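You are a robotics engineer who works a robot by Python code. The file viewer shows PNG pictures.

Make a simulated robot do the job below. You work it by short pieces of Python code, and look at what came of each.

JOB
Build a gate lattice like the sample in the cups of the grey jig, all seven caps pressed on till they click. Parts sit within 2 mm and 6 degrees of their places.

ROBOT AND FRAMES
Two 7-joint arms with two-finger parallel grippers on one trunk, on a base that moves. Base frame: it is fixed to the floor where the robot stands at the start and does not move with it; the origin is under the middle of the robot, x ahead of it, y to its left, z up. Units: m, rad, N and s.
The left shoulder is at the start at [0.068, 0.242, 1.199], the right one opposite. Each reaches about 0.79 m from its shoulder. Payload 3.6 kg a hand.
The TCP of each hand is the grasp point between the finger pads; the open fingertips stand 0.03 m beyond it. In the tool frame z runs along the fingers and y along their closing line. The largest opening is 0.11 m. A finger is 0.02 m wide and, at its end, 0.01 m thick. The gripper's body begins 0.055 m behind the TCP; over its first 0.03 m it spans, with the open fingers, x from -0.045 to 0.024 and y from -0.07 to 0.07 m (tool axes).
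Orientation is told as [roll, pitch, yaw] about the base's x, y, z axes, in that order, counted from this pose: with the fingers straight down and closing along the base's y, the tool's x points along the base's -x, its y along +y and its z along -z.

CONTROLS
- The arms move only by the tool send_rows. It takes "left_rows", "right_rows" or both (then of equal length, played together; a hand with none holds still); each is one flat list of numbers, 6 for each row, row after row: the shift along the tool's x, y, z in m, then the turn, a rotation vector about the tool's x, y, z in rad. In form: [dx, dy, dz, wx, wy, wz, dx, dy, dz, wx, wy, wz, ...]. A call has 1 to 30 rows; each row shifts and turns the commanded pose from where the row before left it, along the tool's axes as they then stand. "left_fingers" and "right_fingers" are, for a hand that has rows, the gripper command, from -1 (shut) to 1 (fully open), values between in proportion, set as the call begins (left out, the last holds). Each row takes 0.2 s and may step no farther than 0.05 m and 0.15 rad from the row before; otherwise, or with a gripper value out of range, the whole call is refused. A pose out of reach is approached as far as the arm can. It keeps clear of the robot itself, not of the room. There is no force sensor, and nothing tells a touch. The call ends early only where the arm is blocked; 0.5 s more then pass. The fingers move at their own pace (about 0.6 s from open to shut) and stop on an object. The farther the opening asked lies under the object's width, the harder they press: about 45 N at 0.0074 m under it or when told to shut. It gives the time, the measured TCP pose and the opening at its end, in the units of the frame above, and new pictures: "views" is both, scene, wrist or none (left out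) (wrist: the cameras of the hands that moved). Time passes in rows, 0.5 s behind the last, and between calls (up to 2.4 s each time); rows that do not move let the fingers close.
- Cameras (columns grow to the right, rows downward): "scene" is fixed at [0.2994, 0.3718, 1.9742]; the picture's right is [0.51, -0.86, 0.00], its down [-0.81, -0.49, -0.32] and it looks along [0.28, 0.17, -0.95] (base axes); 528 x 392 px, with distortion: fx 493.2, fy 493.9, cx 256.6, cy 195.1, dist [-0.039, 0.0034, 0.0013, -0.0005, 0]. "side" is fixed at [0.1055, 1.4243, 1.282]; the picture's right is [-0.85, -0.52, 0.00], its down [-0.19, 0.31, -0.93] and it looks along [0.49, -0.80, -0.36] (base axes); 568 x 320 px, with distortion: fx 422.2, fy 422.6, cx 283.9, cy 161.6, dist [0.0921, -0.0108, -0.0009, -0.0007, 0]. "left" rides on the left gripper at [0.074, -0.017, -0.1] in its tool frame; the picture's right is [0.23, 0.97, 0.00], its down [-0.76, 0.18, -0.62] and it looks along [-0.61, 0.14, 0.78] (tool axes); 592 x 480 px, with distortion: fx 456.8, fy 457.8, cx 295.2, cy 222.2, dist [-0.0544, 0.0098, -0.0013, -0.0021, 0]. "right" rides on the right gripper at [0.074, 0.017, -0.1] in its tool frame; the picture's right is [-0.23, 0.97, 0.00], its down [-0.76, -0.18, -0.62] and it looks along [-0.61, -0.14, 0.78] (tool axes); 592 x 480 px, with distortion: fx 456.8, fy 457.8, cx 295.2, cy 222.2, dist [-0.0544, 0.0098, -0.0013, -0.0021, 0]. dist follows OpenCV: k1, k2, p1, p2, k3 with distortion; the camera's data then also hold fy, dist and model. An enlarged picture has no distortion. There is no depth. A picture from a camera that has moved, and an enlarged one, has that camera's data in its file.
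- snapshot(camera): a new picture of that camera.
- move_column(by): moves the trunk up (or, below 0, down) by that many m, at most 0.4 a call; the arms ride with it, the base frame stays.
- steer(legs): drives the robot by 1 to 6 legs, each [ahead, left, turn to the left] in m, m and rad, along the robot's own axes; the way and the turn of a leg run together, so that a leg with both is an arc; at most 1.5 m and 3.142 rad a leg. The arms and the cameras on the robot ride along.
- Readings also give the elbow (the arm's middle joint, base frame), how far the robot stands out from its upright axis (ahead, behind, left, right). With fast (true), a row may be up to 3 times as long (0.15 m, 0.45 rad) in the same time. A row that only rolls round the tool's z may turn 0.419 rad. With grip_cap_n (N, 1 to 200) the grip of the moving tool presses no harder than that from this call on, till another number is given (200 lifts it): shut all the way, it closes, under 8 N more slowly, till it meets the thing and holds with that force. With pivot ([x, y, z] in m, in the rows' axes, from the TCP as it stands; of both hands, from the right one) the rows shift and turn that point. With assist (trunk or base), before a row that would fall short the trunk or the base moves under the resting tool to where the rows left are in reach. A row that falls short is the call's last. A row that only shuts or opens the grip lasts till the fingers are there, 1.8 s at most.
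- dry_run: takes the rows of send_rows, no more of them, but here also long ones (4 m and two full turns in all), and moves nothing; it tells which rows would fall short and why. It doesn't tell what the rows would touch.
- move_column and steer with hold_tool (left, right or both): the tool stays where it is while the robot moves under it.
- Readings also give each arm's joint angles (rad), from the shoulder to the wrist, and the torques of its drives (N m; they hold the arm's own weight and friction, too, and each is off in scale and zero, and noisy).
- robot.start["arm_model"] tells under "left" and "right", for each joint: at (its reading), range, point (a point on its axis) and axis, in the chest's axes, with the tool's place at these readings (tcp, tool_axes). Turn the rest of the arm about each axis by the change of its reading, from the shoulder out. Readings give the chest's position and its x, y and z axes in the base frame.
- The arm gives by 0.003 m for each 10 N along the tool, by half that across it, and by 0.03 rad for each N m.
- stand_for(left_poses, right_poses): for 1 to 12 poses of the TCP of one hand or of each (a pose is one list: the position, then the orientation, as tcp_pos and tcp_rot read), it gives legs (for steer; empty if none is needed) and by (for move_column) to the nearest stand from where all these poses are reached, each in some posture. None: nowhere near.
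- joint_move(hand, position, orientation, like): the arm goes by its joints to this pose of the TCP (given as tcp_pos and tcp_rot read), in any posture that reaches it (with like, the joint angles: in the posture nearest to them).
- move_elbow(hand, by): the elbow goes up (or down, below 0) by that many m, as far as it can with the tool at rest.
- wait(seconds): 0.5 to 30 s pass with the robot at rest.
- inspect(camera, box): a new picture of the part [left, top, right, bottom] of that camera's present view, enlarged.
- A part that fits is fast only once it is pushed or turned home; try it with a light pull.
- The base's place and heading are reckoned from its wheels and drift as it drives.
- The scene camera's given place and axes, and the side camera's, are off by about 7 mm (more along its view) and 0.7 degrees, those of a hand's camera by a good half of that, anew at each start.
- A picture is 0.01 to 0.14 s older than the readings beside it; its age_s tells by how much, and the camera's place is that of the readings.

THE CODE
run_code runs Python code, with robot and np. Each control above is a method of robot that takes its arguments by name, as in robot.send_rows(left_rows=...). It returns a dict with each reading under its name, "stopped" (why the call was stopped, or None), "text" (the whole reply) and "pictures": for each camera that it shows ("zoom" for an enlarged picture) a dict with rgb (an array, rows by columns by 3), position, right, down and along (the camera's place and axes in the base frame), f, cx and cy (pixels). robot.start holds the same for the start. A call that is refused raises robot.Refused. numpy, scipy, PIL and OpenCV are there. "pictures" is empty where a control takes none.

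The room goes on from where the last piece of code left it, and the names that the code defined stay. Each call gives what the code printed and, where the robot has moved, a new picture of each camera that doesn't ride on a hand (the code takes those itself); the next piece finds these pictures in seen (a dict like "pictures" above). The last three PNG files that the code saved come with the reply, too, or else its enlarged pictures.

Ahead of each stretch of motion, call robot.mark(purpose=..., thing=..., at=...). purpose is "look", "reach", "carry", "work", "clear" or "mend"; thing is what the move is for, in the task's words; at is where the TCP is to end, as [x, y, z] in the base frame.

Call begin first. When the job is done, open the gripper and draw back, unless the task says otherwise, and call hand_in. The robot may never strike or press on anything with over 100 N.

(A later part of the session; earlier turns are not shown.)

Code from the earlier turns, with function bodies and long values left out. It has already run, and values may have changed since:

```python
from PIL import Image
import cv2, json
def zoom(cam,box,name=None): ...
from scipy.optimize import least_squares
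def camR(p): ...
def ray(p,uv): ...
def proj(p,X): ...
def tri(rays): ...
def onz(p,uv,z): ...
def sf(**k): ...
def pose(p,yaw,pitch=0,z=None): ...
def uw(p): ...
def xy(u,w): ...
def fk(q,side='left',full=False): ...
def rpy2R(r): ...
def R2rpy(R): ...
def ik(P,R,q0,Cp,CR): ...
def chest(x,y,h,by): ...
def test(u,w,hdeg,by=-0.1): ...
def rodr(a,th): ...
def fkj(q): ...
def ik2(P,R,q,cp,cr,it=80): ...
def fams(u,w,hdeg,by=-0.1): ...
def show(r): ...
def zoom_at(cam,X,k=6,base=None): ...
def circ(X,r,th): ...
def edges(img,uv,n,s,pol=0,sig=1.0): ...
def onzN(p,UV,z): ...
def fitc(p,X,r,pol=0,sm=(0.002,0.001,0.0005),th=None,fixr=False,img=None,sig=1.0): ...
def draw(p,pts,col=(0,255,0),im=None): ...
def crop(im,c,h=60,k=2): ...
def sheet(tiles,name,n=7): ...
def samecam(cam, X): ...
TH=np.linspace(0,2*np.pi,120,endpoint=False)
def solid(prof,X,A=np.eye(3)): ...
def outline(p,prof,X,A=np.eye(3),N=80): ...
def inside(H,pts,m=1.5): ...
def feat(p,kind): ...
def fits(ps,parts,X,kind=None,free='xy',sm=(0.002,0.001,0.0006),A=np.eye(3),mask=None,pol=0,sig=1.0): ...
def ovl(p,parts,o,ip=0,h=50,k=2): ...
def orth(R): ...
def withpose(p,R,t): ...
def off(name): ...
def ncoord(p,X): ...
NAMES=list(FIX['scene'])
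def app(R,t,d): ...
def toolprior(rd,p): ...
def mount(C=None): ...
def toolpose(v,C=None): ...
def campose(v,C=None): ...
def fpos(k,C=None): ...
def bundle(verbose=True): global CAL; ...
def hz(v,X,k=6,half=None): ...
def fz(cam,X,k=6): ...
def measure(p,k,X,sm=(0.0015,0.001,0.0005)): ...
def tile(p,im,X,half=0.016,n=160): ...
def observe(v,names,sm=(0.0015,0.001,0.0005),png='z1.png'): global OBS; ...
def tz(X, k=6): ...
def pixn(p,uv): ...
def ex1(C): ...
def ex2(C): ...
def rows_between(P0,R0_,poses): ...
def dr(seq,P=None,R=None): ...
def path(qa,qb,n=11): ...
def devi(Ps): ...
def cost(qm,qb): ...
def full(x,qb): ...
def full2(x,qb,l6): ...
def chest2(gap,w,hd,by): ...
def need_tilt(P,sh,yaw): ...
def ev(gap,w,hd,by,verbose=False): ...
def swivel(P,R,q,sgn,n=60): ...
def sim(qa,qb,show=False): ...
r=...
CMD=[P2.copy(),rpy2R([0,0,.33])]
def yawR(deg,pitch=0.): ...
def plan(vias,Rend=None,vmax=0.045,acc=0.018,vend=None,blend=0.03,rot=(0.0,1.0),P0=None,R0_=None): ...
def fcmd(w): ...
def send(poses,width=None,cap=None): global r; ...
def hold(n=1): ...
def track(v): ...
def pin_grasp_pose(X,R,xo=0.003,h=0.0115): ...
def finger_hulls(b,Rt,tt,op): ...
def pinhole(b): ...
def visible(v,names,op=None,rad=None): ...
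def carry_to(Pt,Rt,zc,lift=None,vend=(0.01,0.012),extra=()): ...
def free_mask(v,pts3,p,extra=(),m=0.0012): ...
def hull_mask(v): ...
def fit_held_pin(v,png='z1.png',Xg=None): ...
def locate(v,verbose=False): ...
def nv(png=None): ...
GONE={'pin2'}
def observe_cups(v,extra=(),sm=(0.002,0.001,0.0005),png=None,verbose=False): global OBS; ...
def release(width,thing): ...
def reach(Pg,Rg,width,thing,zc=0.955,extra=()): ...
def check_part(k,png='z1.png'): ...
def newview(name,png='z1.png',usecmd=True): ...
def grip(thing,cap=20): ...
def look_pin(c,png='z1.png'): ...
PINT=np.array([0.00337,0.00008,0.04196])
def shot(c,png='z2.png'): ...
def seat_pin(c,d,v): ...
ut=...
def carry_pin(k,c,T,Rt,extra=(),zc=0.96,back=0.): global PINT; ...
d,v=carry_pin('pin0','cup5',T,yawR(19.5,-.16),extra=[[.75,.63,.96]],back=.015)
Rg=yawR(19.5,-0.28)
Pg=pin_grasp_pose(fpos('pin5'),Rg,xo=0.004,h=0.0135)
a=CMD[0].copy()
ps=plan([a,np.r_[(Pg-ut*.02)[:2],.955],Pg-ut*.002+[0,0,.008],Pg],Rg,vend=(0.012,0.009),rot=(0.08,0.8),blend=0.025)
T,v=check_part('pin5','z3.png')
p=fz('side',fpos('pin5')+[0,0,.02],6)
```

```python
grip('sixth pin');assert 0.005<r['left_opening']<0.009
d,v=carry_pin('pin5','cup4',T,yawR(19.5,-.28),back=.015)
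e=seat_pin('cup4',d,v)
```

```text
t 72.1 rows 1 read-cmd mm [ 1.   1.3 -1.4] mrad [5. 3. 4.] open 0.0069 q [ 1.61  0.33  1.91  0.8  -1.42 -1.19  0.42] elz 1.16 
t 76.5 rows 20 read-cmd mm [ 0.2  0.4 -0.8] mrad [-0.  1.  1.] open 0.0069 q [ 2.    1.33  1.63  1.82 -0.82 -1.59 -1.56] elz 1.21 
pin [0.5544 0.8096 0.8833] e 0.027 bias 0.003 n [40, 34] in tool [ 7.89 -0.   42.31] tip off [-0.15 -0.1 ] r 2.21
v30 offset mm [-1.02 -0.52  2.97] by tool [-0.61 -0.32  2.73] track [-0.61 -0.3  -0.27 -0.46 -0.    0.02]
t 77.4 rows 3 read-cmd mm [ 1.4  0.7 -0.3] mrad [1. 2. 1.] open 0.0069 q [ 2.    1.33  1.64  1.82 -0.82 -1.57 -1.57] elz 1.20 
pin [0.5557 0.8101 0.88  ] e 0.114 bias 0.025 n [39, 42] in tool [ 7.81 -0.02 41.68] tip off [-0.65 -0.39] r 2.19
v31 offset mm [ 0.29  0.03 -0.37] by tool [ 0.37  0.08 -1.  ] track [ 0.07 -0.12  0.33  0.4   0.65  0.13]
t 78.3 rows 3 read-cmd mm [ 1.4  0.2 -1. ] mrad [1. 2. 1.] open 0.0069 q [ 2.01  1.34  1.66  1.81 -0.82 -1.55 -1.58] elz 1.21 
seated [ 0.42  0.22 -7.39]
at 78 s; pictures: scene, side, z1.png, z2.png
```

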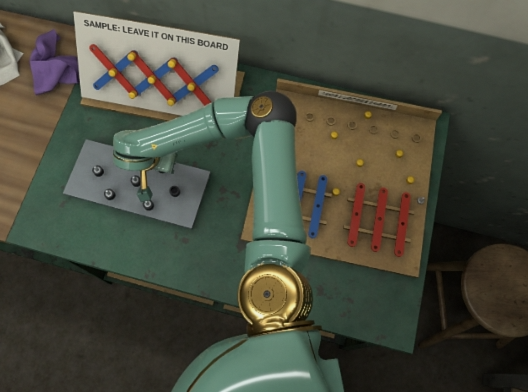

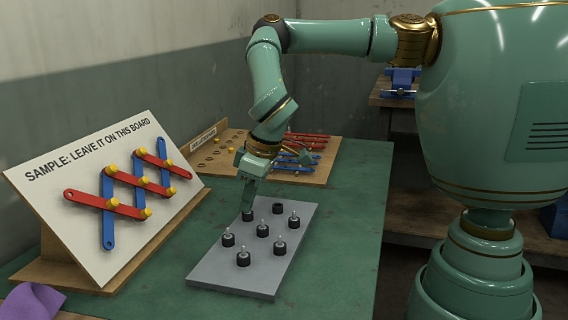

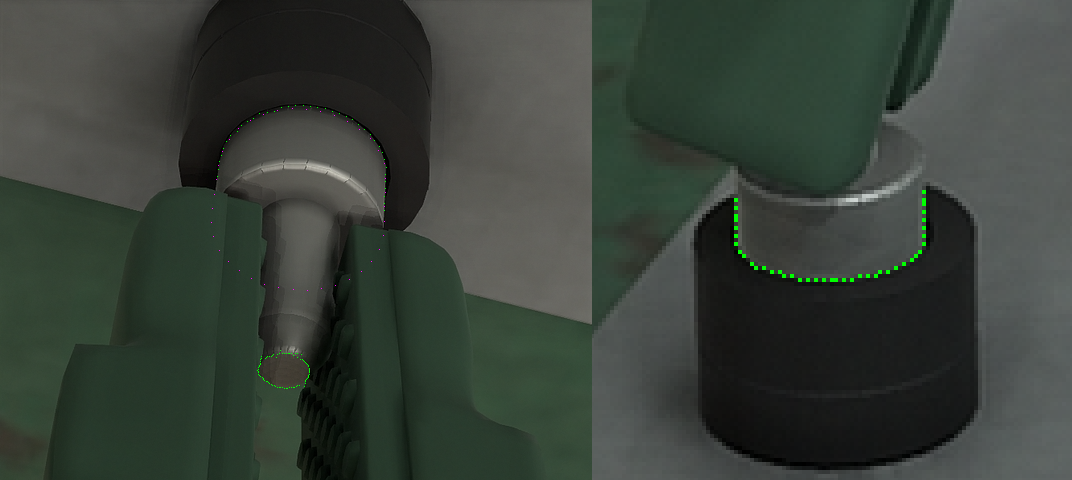

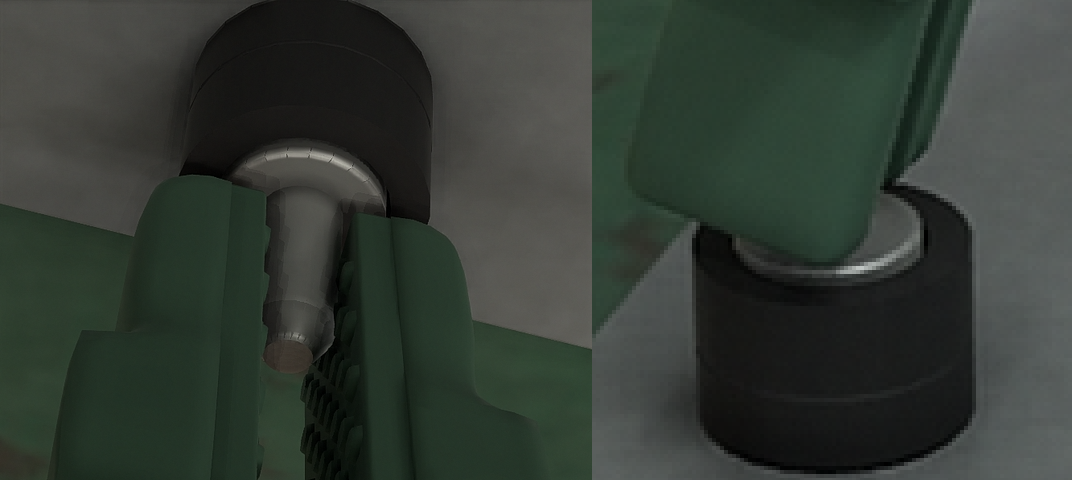

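```python
release(0.020,'pin in its cup')
Rg=yawR(19);Pg=pin_grasp_pose(fpos('pin6'),Rg)
reach(Pg,Rg,None,'seventh pin')
T,v=check_part('pin6','z3.png');assert abs(T[1])<.002 and abs(T[0]-.003)<.002
grip('seventh pin');assert 0.005<r['left_opening']<0.009
d,v=carry_pin('pin6','cup6',T,yawR(19))
e=seat_pin('cup6',d,v)
```

```text
t 78.9 rows 1 read-cmd mm [ 1.9  0.  -1.4] mrad [ 2.  2. -1.] open 0.0197 q [ 2.01  1.34  1.66  1.81 -0.83 -1.55 -1.58] elz 1.20 
t 83.1 rows 19 read-cmd mm [ 0.3 -2.   0.5] mrad [-1.  3.  2.] open 0.0197 q [ 1.88 -0.14  2.14  1.55 -1.44 -1.22  0.22] elz 1.24 
bar4_0 [-0.46  0.13  0.  ] e 0.018 b 0.07 
bar5_0 [-0.64  0.16  0.  ] e 0.021 b 0.06 
pin6 [-0.57  0.24  0.  ] e 0.051 b -0.02 
v33 pin6 in tool [ 3.12  1.32 42.27] track [ 0.62 -1.19  0.77 -0.47  1.3   1.83]
t 84.1 rows 1 read-cmd mm [ 0.2 -2.   0.7] mrad [-1.  3.  2.] open 0.0067 q [ 1.88 -0.14  2.14  1.55 -1.44 -1.22  0.22] elz 1.24 
t 88.3 rows 19 read-cmd mm [ 0.7 -1.  -0.9] mrad [-1.  3.  2.] open 0.0066 q [ 1.92  1.17  1.72  1.97 -1.1  -1.44 -1.54] elz 1.22 
pin [0.5226 0.7476 0.8831] e 0.021 bias 0.002 n [29, 32] in tool [ 3.08 -0.   42.48] tip off [-0.25 -0.19] r 2.36
v34 offset mm [ 0.47 -0.84  2.71] by tool [ 0.41 -0.8   2.91] track [ 0.45 -0.73 -0.1  -1.45  1.15  2.27]
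t 89.2 rows 3 read-cmd mm [ 0.4 -0.7 -0.4] mrad [1. 3. 2.] open 0.0066 q [ 1.92  1.18  1.73  1.96 -1.1  -1.43 -1.55] elz 1.21 
pin [0.5218 0.7484 0.8802] e 0.061 bias 0.018 n [29, 41] in tool [ 3.12 -0.04 41.93] tip off [-0.44 -0.34] r 2.31
v35 offset mm [-0.34 -0.07 -0.15] by tool [-0.31 -0.02 -0.69] track [-0.04 -0.49  0.81  0.24  1.67  2.34]
t 90.2 rows 3 read-cmd mm [ 1.2  0.3 -0.9] mrad [-1.  3.  4.] open 0.0066 q [ 1.92  1.19  1.76  1.95 -1.1  -1.4  -1.56] elz 1.21 
seated [ 0.08  0.28 -8.08]
at 90 s; pictures: scene, side, z3.png, z1.png, z2.png
```

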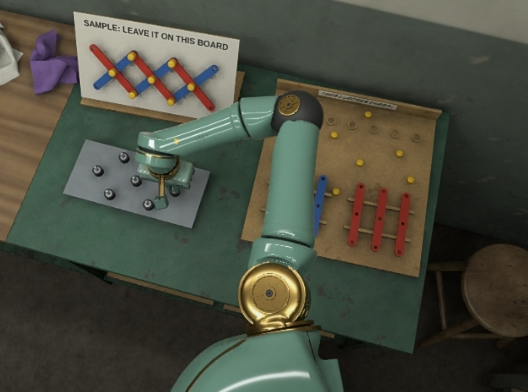

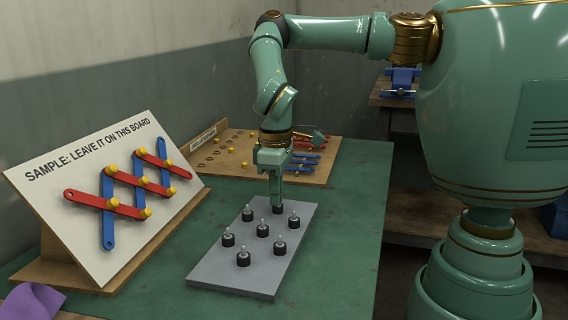

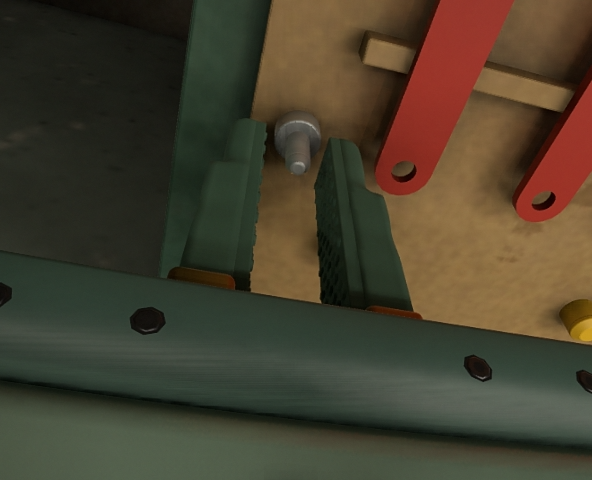

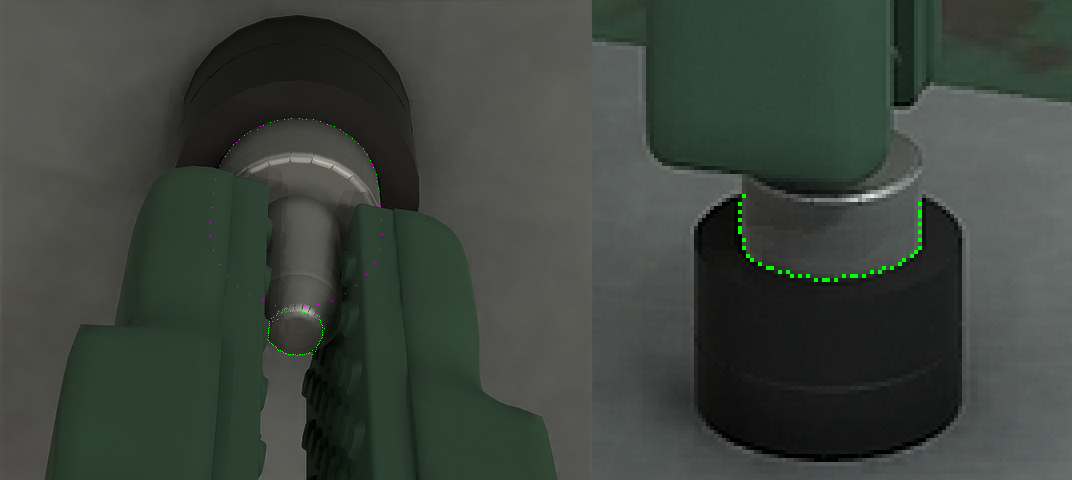

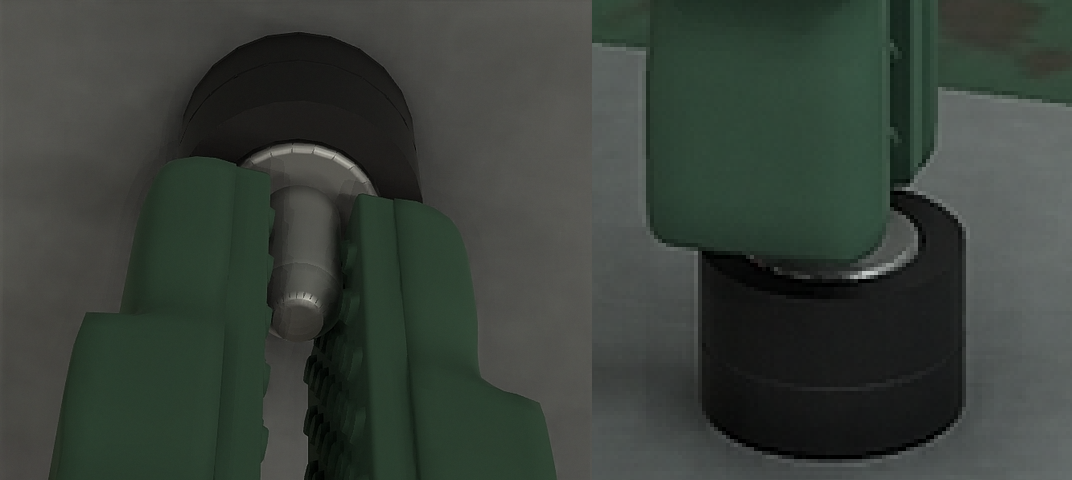

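```python
def bar_pose(b):
    c=fpos('bar%d_1'%b);dv=fpos('bar%d_0'%b)-fpos('bar%d_2'%b);return c,np.degrees(np.arctan2(dv[1],dv[0]))
def bar_solid(c,dv):  # c: centre of the top face
    return np.concatenate([solid([(10,0),(10,-4)],c+s*.07*dv)[::4] for s in(-1,1)])
def bar_grasp(b,xo,ext):
    c,y=bar_pose(b);R=yawR(y);return c-[0,0,.004+ext]-R@np.array([xo,0,.03]),R
def reach_bar(b,xo,ext,name):
    Pg,Rg=bar_grasp(b,xo,ext);reach(Pg,Rg,0.032,name,zc=0.952)
    v=nv('z3.png');names=[n for n in visible(v,NAMES) if n not in GONE and n[:3]!='cup' and n[:4] not in GONE]
    observe(v,sorted(set(names+['bar%d_1'%b])),png=None);locate(v);Rt,tt=toolpose(v)
    T=Rt.T@(fpos('bar%d_1'%b)-tt);print(v,'centre hole in tool',(T*1e3).round(2),'track',(np.r_[track(v)]*1e3).round(2));return T,v
print([round(bar_pose(b)[1],2) for b in range(6)])
for a,b in((0,1),(2,4),(5,6),(2,0),(5,1),(6,4)):
    dv=fpos('cup%d'%b)-fpos('cup%d'%a);print(a,b,np.degrees(np.arctan2(dv[1],dv[0])),np.linalg.norm(dv))
release(0.026,'pin in its cup')
T,v=reach_bar(0,0.019,0.0018,'first blue bar')
p=fz('side',fpos('bar0_1'),6);Image.fromarray(p['rgb']).save('z2.png');p=fz('side',fpos('cup3'),4.5);Image.fromarray(p['rgb']).save('z1.png')
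```

```text
[np.float64(19.57), np.float64(19.6), np.float64(19.63), np.float64(19.64), np.float64(19.6), np.float64(19.59)]
0 1 -28.422330168673295 0.07001608772307547
2 4 -28.388603710784544 0.1399860745324011
5 6 -28.349152169647287 0.0699898802959442
2 0 61.64047724805628 0.06999546253740777
5 1 61.642013306970846 0.14000204442151565
6 4 61.659811944879706 0.06999961783343744
t 90.8 rows 1 read-cmd mm [ 1.3 -0.1 -1. ] mrad [1. 3. 2.] open 0.0251 q [ 1.92  1.18  1.76  1.96 -1.1  -1.4  -1.56] elz 1.21 
t 93.3 rows 10 read-cmd mm [ 0.1 -0.6  0.9] mrad [7. 2. 6.] open 0.0318 q [ 1.9   0.44  2.03  2.23 -1.04 -1.21 -1.15] elz 1.24 
bar0_0 [-0.28 -0.23  0.  ] e 0.017 b 0.04 
bar0_1 [0.04 0.01 0.  ] e 0.016 b 0.03 
bar1_0 [-0.38  0.14  0.  ] e 0.018 b 0.04 
bar1_1 [-0.04  0.28  0.  ] e 0.016 b 0.03 
v37 centre hole in tool [18.52  0.01 25.75] track [-0.44 -0.2   1.55  3.06  0.92  3.02]
at 93 s; pictures: scene, side, z3.png, z2.png, z1.png
```

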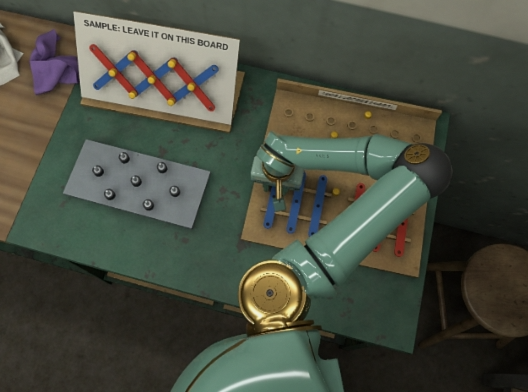

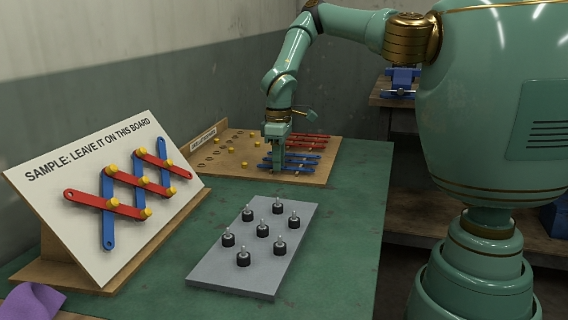

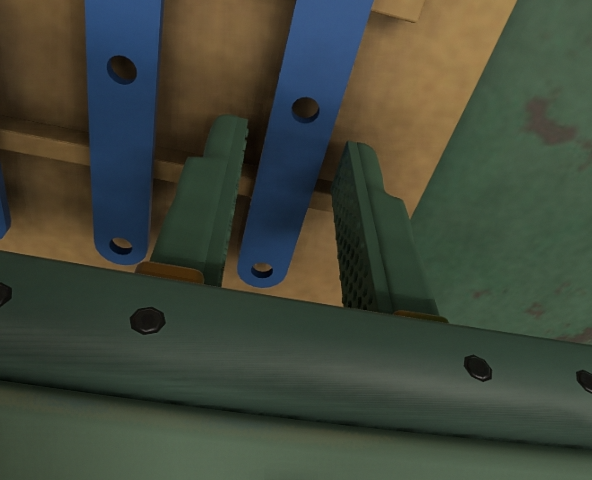

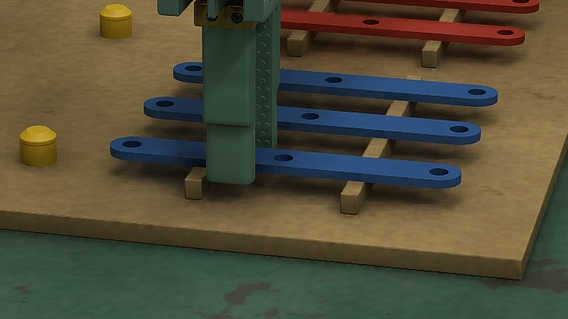

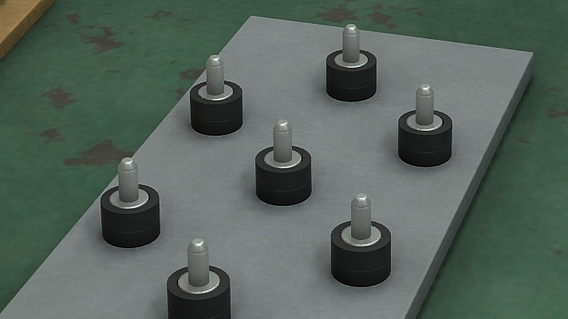

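```python
LAID=[]
def hole_in_tool(X0,z=None):
    p=tz(np.array(X0),6);R=np.diag([1.,-1,-1]) # work in a z-up copy of the tool frame
    q=withpose(p,R@camR(p),R@p['position']);X=R@np.array(X0)
    Xn,rr,e,E=fitc(q,X,.0043,pol=0,sm=(.0015,.001,.0005),sig=2.5)
    return R@Xn,rr,e,tile(q,cv2.dilate(draw(q,E),np.ones((2,2))),Xn,half=.012,n=240)
def look_bar(cc,cf,png='z1.png'):
    """cc: cup under the centre hole; cf: target point under the far hole"""
    global BART
    v=nv('z3.png')
    for sm in((0.0015,0.001,0.0005),(0.0006,0.0004)):
        Rt,tt=toolpose(v);observe_cups(v,[bar_solid(tt+Rt@BART,-Rt[:,0])]+LAID,sm=sm,verbose=sm[0]<.001);locate(v)
    Rt,tt=toolpose(v)
    h1,r1,e1,t1=hole_in_tool(BART);h2,r2,e2,t2=hole_in_tool(BART-[.07,0,0])
    print('holes in tool',(h1*1e3).round(2),'r %.2f e %.3f'%(r1*1e3,e1),(h2*1e3).round(2),'r %.2f e %.3f'%(r2*1e3,e2))
    H1,H2=tt+Rt@h1,tt+Rt@h2;d1=H1-fpos(cc);d2=H2-cf
    print(v,'centre',(d1*1e3).round(2),'far',(d2*1e3).round(2),'track',(np.r_[track(v)]*1e3).round(2))
    psd=fz('side',fpos(cc)+[0,0,.01],4);im=psd['rgb'].copy()
    for s in(-1,0,1): im=draw(psd,proj(psd,circ(H1+s*(H2-H1),.0043,TH[::6])),(0,255,0),im)
    Image.fromarray(np.hstack([np.vstack([t1,t2]),cv2.resize(im,(852,480),interpolation=cv2.INTER_CUBIC)])).save(png)
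    return d1,d2,v
def carry_bar(b,T,cc,yaw,name):
    global BART
    BART=np.array([T[0],0,T[2]]);GONE.add('bar%d'%b);Rt=yawR(yaw)
    Pt=fpos(cc)+[0,0,.018+.003+.004]-Rt@BART
    robot.mark(purpose='carry',thing=name,at=(Pt-[0,0,.021 if b<3 else .017]).tolist())
    send(carry_to(Pt,Rt,0.958,vend=(0.005,0.005)))
    return look_bar(cc,fpos(cc)-Rt[:,0]*.07)
grip('first blue bar',cap=25);assert 0.016<r['left_opening']<0.021
YB,YR=-28.38,61.64
d1,d2,v=carry_bar(0,T,'cup0',YB,'blue bar onto the left pins')
```

```text
t 94.3 rows 1 read-cmd mm [ 0.2 -0.5  0.8] mrad [3. 1. 5.] open 0.0191 q [ 1.91  0.44  2.03  2.23 -1.04 -1.21 -1.15] elz 1.24 
t 97.6 rows 14 read-cmd mm [-0.7 -0.1 -1.9] mrad [ 0. -4.  0.] open 0.0191 q [ 1.92  1.74  1.59  1.11 -1.16 -1.61 -2.01] elz 1.18 
cup2 [-0.   -0.03] vis 0.64 e 0.020; cup3 [-0.    0.03] vis 0.86 e 0.024
holes in tool [18.46  0.05 25.75] r 4.34 e 0.019 [-51.5   -0.11  25.75] r 4.36 e 0.025
v38 centre [-0.18 -0.2  24.5 ] far [-0.29 -0.32 24.62] track [-0.31 -0.2  -0.47 -0.51 -1.73  0.08]
at 98 s; pictures: scene, side, z3.png, z1.png
```

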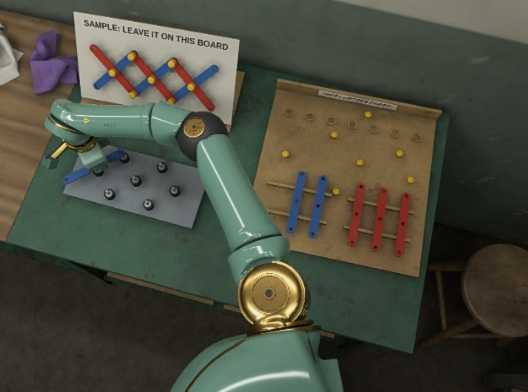

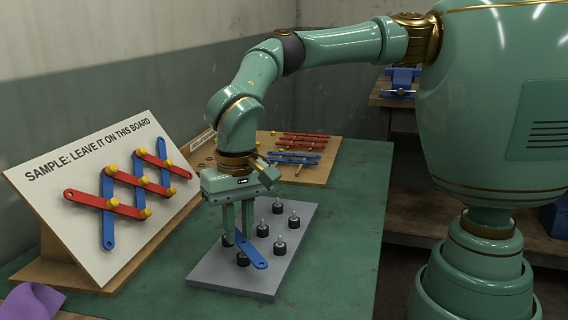

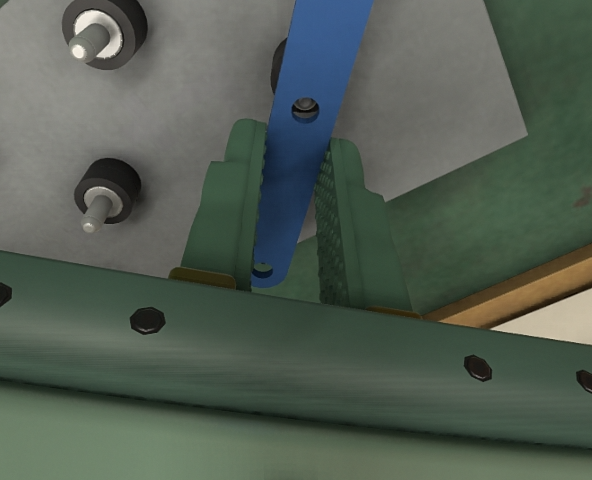

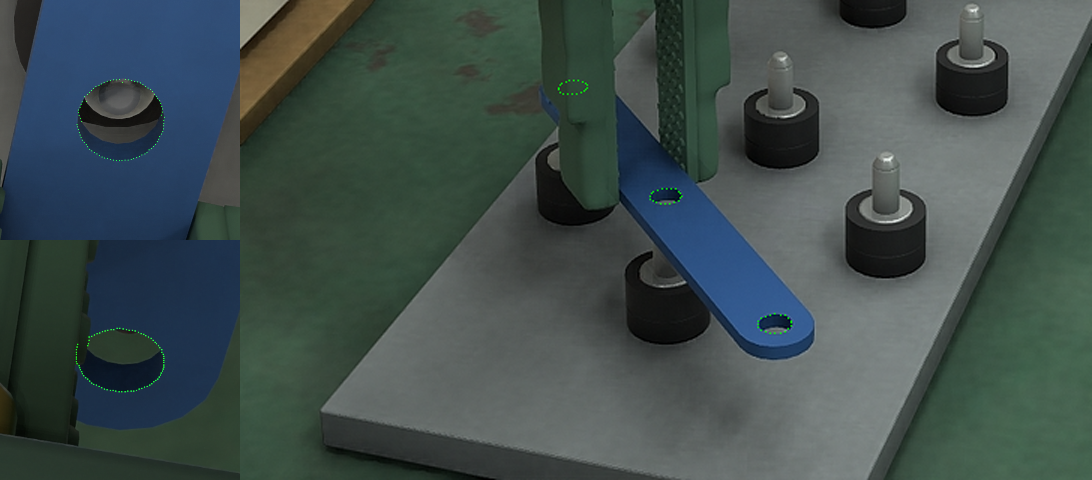

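```python
def seat_bar(d1,d2,v,cc,top,png='z1.png'):
    tr=track(v)[0];dm=(d1*0.65+d2*0.35);dz=(d1[2]+d2[2])/2
    ax=-CMD[1][:,0];dyaw=-np.cross(ax,(d2-d1)*[1,1,0])[2]/.07
    Rn=rodr([0,0,1],dyaw)@CMD[1] if abs(dyaw)>0.002 else CMD[1].copy()
    a=CMD[0]+np.r_[-(dm[:2]-0.4*tr[:2]),0];zend=-(dz-tr[2]-top)-0.0003
    zs=[-.002,-.0045,-.007,-.010];zs+=list(np.linspace(-.010,zend,4)[1:])
    send([(a+[0,0,z],Rn.copy()) for z in zs])
    v=nv('z3.png');Rt,tt=toolpose(v)
    h1,r1,e1,t1=hole_in_tool(BART);print('hole in tool',(h1*1e3).round(2),'bar top over rim by reading %.2f'%((tt+Rt@BART-fpos(cc))[2]*1e3))
    psd=fz('side',fpos(cc)+[0,0,.005],4)
    Image.fromarray(np.hstack([np.vstack([t1,t1*0]),cv2.resize(psd['rgb'],(852,480),interpolation=cv2.INTER_CUBIC)])).save(png)
    LAID.append(bar_solid(fpos(cc)+[0,0,top],ax));return v
v=seat_bar(d1,d2,v,'cup0',.004)
```

```text
t 99.2 rows 7 read-cmd mm [ 0.6 -1.  -1.6] mrad [-1. -3. -1.] open 0.0191 q [ 1.97  1.76  1.6   1.08 -1.21 -1.54 -2.02] elz 1.18 
hole in tool [18.39 -0.   25.75] bar top over rim by reading 3.40
at 99 s; pictures: scene, side, z3.png, z1.png
```

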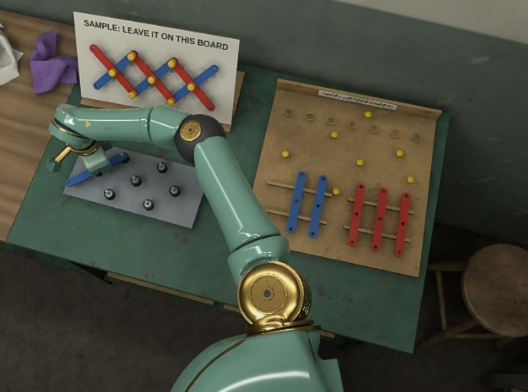

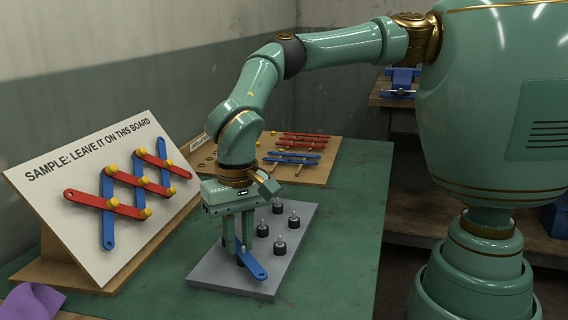

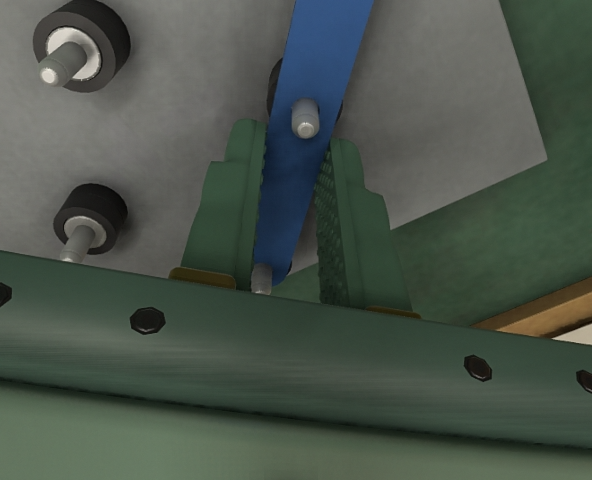

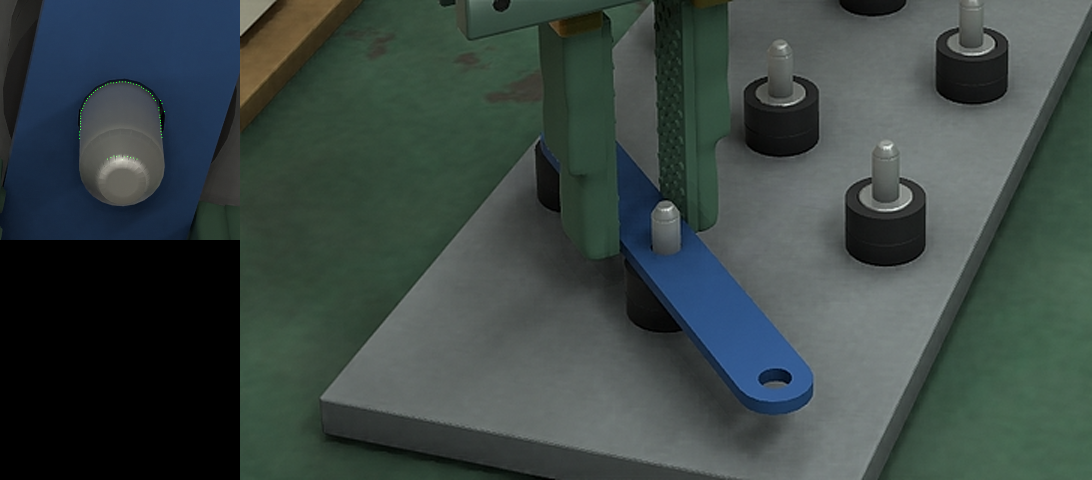

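```python
release(0.032,'blue bar on its pins')
T,v=reach_bar(1,0.019,0.0022,'second blue bar');assert abs(T[1])<.002 and T[2]<.0266
grip('second blue bar',cap=25);assert 0.016<r['left_opening']<0.021
d1,d2,v=carry_bar(1,T,'cup3',YB,'blue bar onto the middle pins')
```

```text
t 99.8 rows 1 read-cmd mm [ 0.9 -1.  -1.9] mrad [ 0. -4. -1.] open 0.0321 q [ 1.97  1.76  1.6   1.08 -1.21 -1.54 -2.02] elz 1.18 
t 103.6 rows 16 read-cmd mm [ 0.2  0.5 -0.7] mrad [ 2. -3. -2.] open 0.0321 q [ 1.94  0.28  2.1   2.24 -1.06 -1.13 -1.03] elz 1.25 
bar1_0 [-0.07  0.39  0.  ] e 0.018 b 0.06 
bar1_1 [0.04 0.35 0.  ] e 0.016 b 0.06 
bar2_0 [-0.1  0.3  0. ] e 0.018 b 0.06 
bar2_1 [0.02 0.32 0.  ] e 0.017 b 0.06 
v40 centre hole in tool [19.12  0.25 23.57] track [ 0.14 -0.26 -0.17  1.36 -2.78 -1.63]
t 104.5 rows 1 read-cmd mm [-0.1 -0.7 -0.8] mrad [ 1. -4. -2.] open 0.0195 q [ 1.94  0.28  2.1   2.25 -1.06 -1.13 -1.03] elz 1.26 
t 107.7 rows 14 read-cmd mm [ 0.6  1.7 -1.1] mrad [-3. -1. -2.] open 0.0194 q [ 1.88  1.42  1.69  1.62 -1.14 -1.52 -2.23] elz 1.20 
cup1 [0.04 0.03] vis 0.31 e 0.025; cup5 [ 0.   -0.04] vis 0.64 e 0.022; cup6 [-0.01  0.02] vis 0.86 e 0.028
holes in tool [18.59  0.02 23.57] r 4.32 e 0.021 [-50.79  -0.35  23.57] r 4.30 e 0.025
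v41 centre [-0.04 -0.08 24.59] far [-0.83 -0.22 24.68] track [-0.54  0.17 -0.39 -1.82 -0.51 -1.96]
at 108 s; pictures: scene, side, z3.png, z1.png
```

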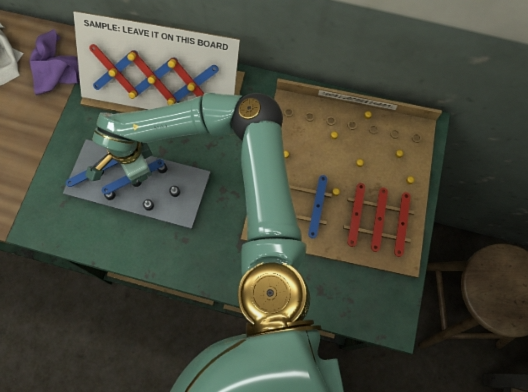

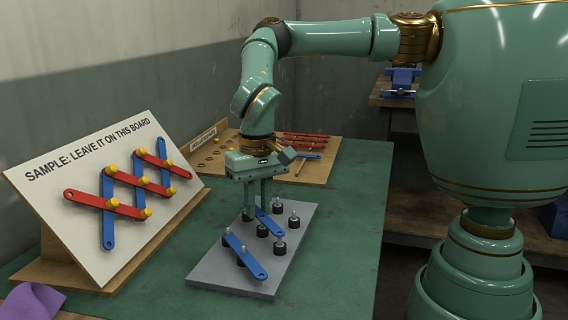

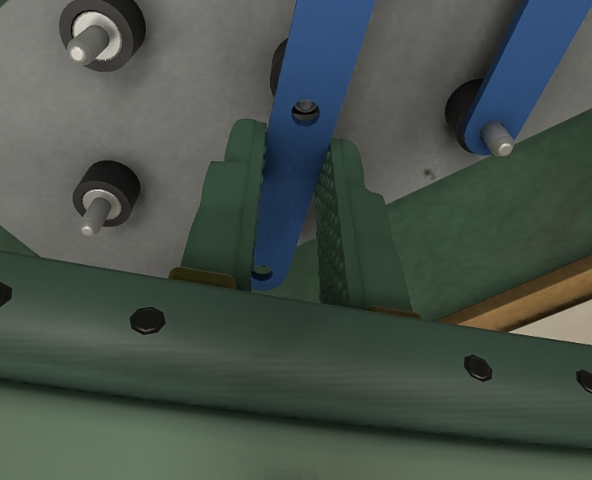

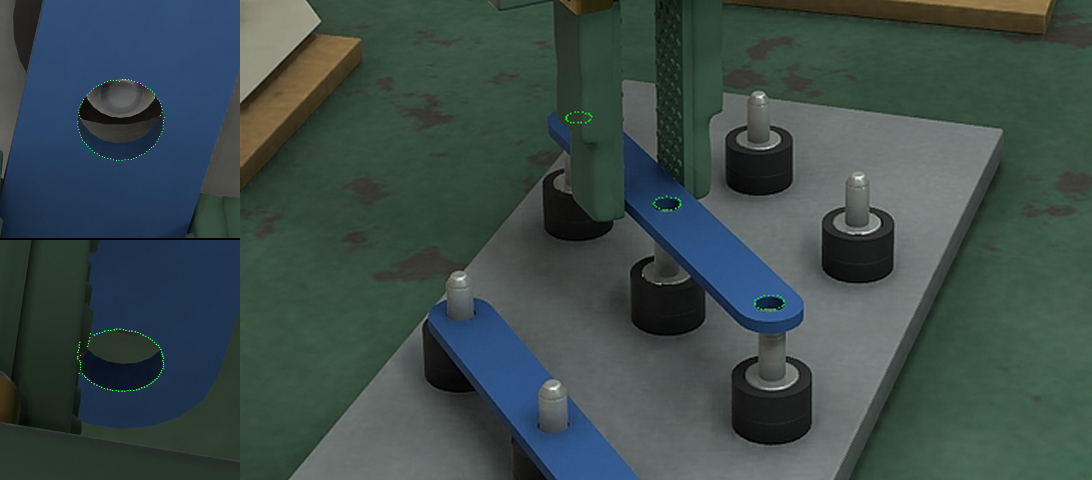

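```python
def refit_bar(v,cc,far=True):
    global BART
    Rt,tt=toolpose(v);Rc,tc=campose(v);rays=[]
    for s in((0,1) if far else (0,)):
        h=hole_in_tool(BART-[.07*s,0,0])[0];dv=tt+Rt@h-tc;rays.append((s,tc,dv/np.linalg.norm(dv),.05 if s==0 else .1))
    C0=tt+Rt@BART;ax=-Rt[:,0]
    for s in(0,-1,1):
        X=C0+ax*.07*s;p=fz('side',X,6)
        if free_mask(v,circ(X,.0043,TH),p).mean()<.95: continue
        Xn,rr,e,E=fitc(p,X,.0043,pol=0,sm=(.0012,.0008,.0005),fixr=True,sig=.8);dv=Xn-p['position']
        print(' side hole',s,((Xn-X)*1e3).round(2),'e %.3f'%e)
        if e<.2: rays.append((s,p['position'],dv/np.linalg.norm(dv),.15))
    def f(x):
        a=np.array([np.cos(x[3])*np.cos(x[4]),np.sin(x[3])*np.cos(x[4]),np.sin(x[4])])
        return np.concatenate([np.cross(x[:3]+a*.07*s-o,dv)*1e3/sg for s,o,dv,sg in rays]+[[x[4]/.01,(x[2]-C0[2])/.001]])
    so=least_squares(f,np.r_[C0,np.arctan2(ax[1],ax[0]),0],x_scale=1e-3,loss='soft_l1');x=so.x
    a=np.array([np.cos(x[3])*np.cos(x[4]),np.sin(x[3])*np.cos(x[4]),np.sin(x[4])]);BART=Rt.T@(x[:3]-tt)
    d1=x[:3]-fpos(cc);d2=x[:3]+a*.07-(fpos(cc)-CMD[1][:,0]*.07)
    print('refit: centre',(d1*1e3).round(2),'far',(d2*1e3).round(2),'pitch mrad %.1f'%(x[4]*1e3),'in tool',(BART*1e3).round(2),'res',abs(so.fun).max().round(1));return d1,d2
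d1,d2=refit_bar(v,'cup3')
```

```text
side hole -1 [0.53 0.61 0.  ] e 0.023
refit: centre [ 0.26 -0.14 23.92] far [ 0.04 -0.56 23.76] pitch mrad -2.3 in tool [18.29  0.11 24.24] res 0.7
at 108 s; pictures: 706_zoom.png, 707_zoom.png, 708_zoom.png
```

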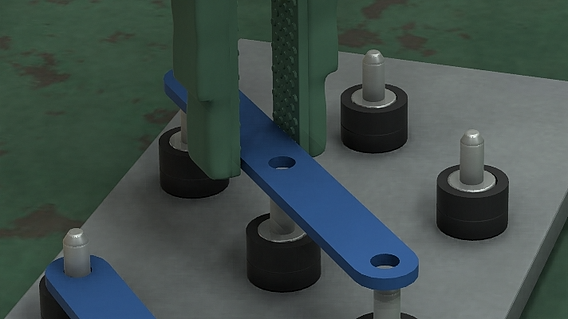

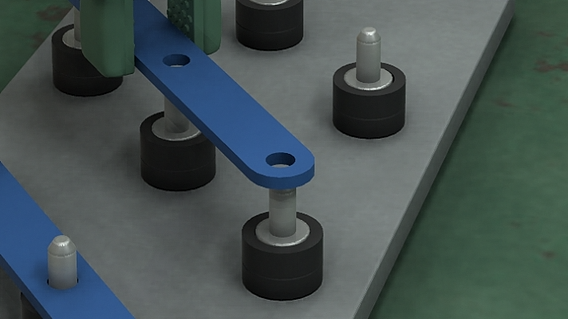

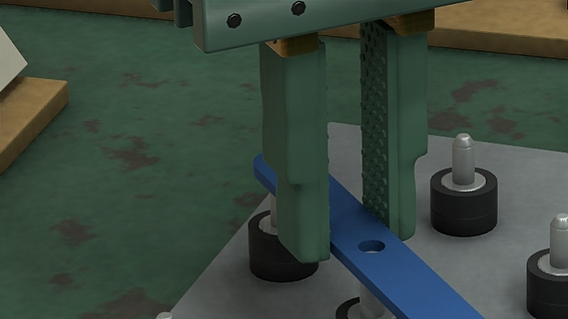

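```python
v=seat_bar(d1,d2,v,'cup3',.004)
```

```text
t 109.4 rows 7 read-cmd mm [-0.6  1.  -1. ] mrad [-1. -2. -0.] open 0.0194 q [ 1.9   1.44  1.74  1.6  -1.18 -1.44 -2.26] elz 1.20 
hole in tool [18.25  0.02 24.24] bar top over rim by reading 3.83
at 110 s; pictures: scene, side, z3.png, z1.png
```

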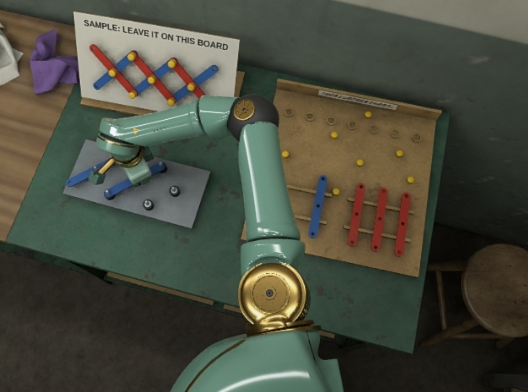

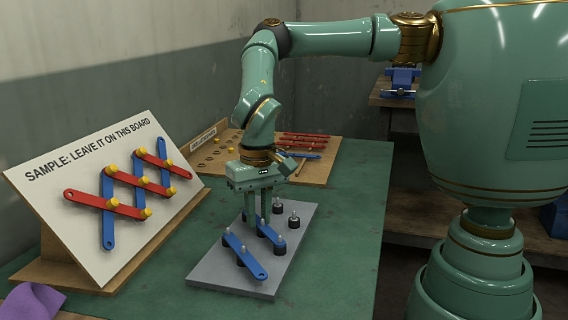

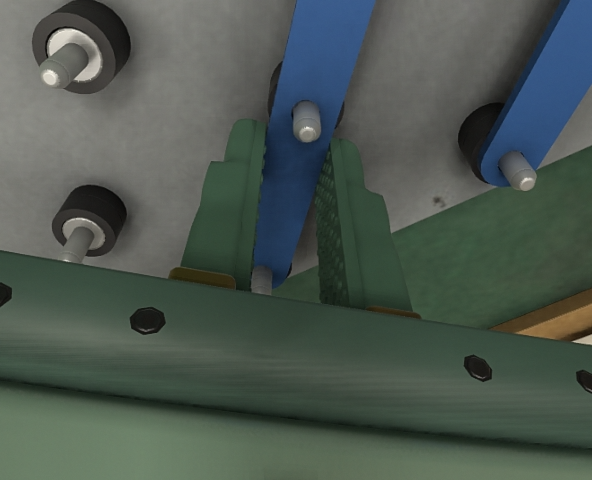

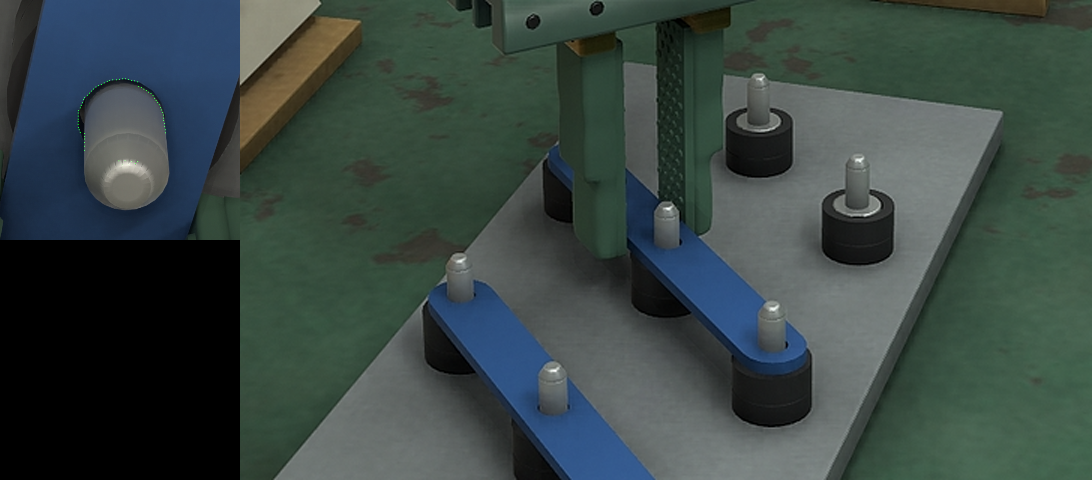

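```python
release(0.032,'blue bar on its pins')
T,v=reach_bar(2,0.019,0.0022,'third blue bar');assert abs(T[1])<.002 and T[2]<.0266
grip('third blue bar',cap=25);assert 0.016<r['left_opening']<0.021
d1,d2,v=carry_bar(2,T,'cup6',YB,'blue bar onto the right pins')
d1,d2=refit_bar(v,'cup6')
```

```text
t 110.4 rows 1 read-cmd mm [ 0.4 -0.8 -1.1] mrad [-1. -3. -0.] open 0.0321 q [ 1.9   1.44  1.74  1.6  -1.18 -1.44 -2.26] elz 1.20 
t 114.0 rows 15 read-cmd mm [ 0.1 -0.4 -1.5] mrad [ 1.  3. -3.] open 0.0321 q [ 1.97  0.15  2.15  2.22 -1.12 -1.07 -0.85] elz 1.27 
bar2_0 [-0.25  0.43  0.  ] e 0.017 b 0.05 
bar2_1 [-0.03  0.55  0.  ] e 0.018 b 0.04 
v43 centre hole in tool [18.59  0.55 23.92] track [-0.17 -0.69  0.1   0.72  1.11 -0.83]
t 115.1 rows 1 read-cmd mm [ 0.1  0.  -1.2] mrad [-4.  1. -1.] open 0.0195 q [ 1.98  0.15  2.15  2.22 -1.12 -1.07 -0.86] elz 1.27 
t 118.2 rows 13 read-cmd mm [ 0.1  0.5 -0.7] mrad [-4. -3.  2.] open 0.0194 q [ 1.86  1.12  1.76  1.99 -1.07 -1.48 -2.32] elz 1.22 
cup4 [0.07 0.05] vis 0.30 e 0.022
holes in tool [18.71 -0.04 23.92] r 4.33 e 0.019 [-51.13  -0.08  23.92] r 4.33 e 0.022
v44 centre [-0.56 -0.14 24.4 ] far [-0.66 -0.01 24.52] track [-0.44 -0.09 -0.57 -1.85 -1.03  1.47]
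 side hole -1 [-0.4  -0.04  0.  ] e 0.041
refit: centre [-0.55 -0.16 24.33] far [-0.48 -0.02 24.39] pitch mrad 0.9 in tool [18.7  -0.06 23.99] res 1.3
at 118 s; pictures: scene, side, z3.png, z1.png
```

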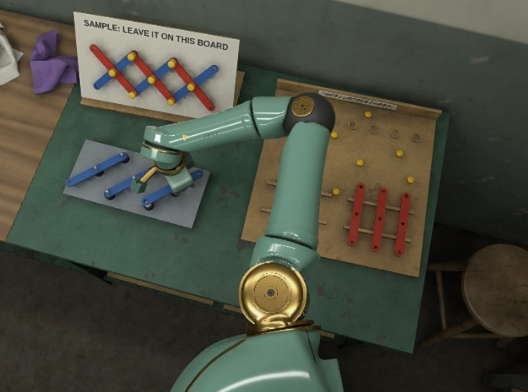

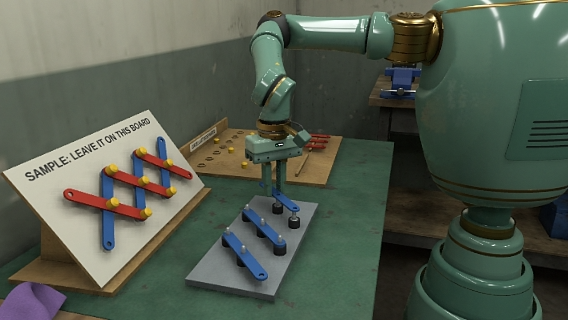

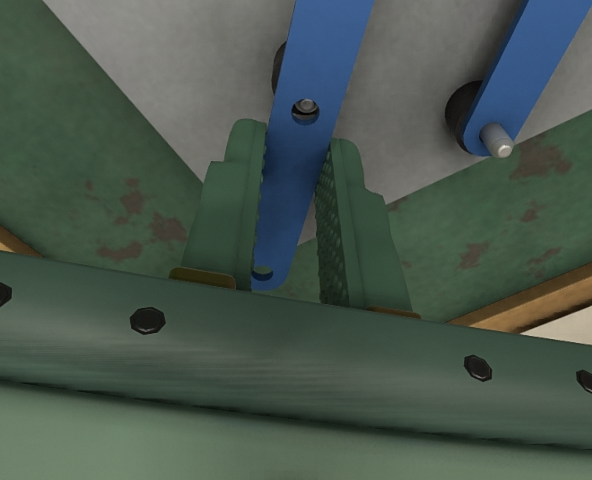

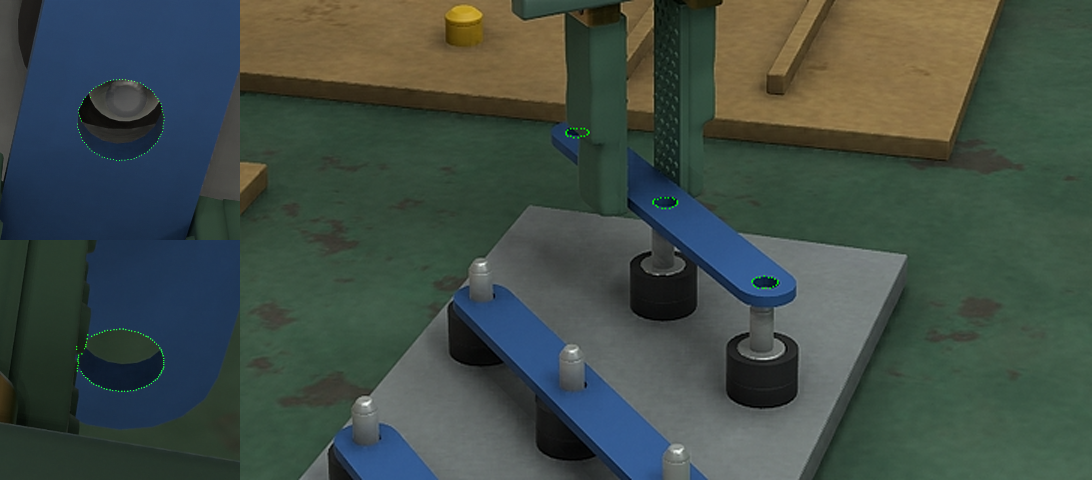

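```python
v=seat_bar(d1,d2,v,'cup6',.004)
```

```text
t 120.1 rows 7 read-cmd mm [0.3 0.3 0.8] mrad [ 2.  2. -3.] open 0.0194 q [ 1.85  1.14  1.83  1.96 -1.08 -1.4  -2.36] elz 1.21 
hole in tool [18.82  0.04 23.99] bar top over rim by reading 4.19
at 120 s; pictures: scene, side, z3.png, z1.png
```

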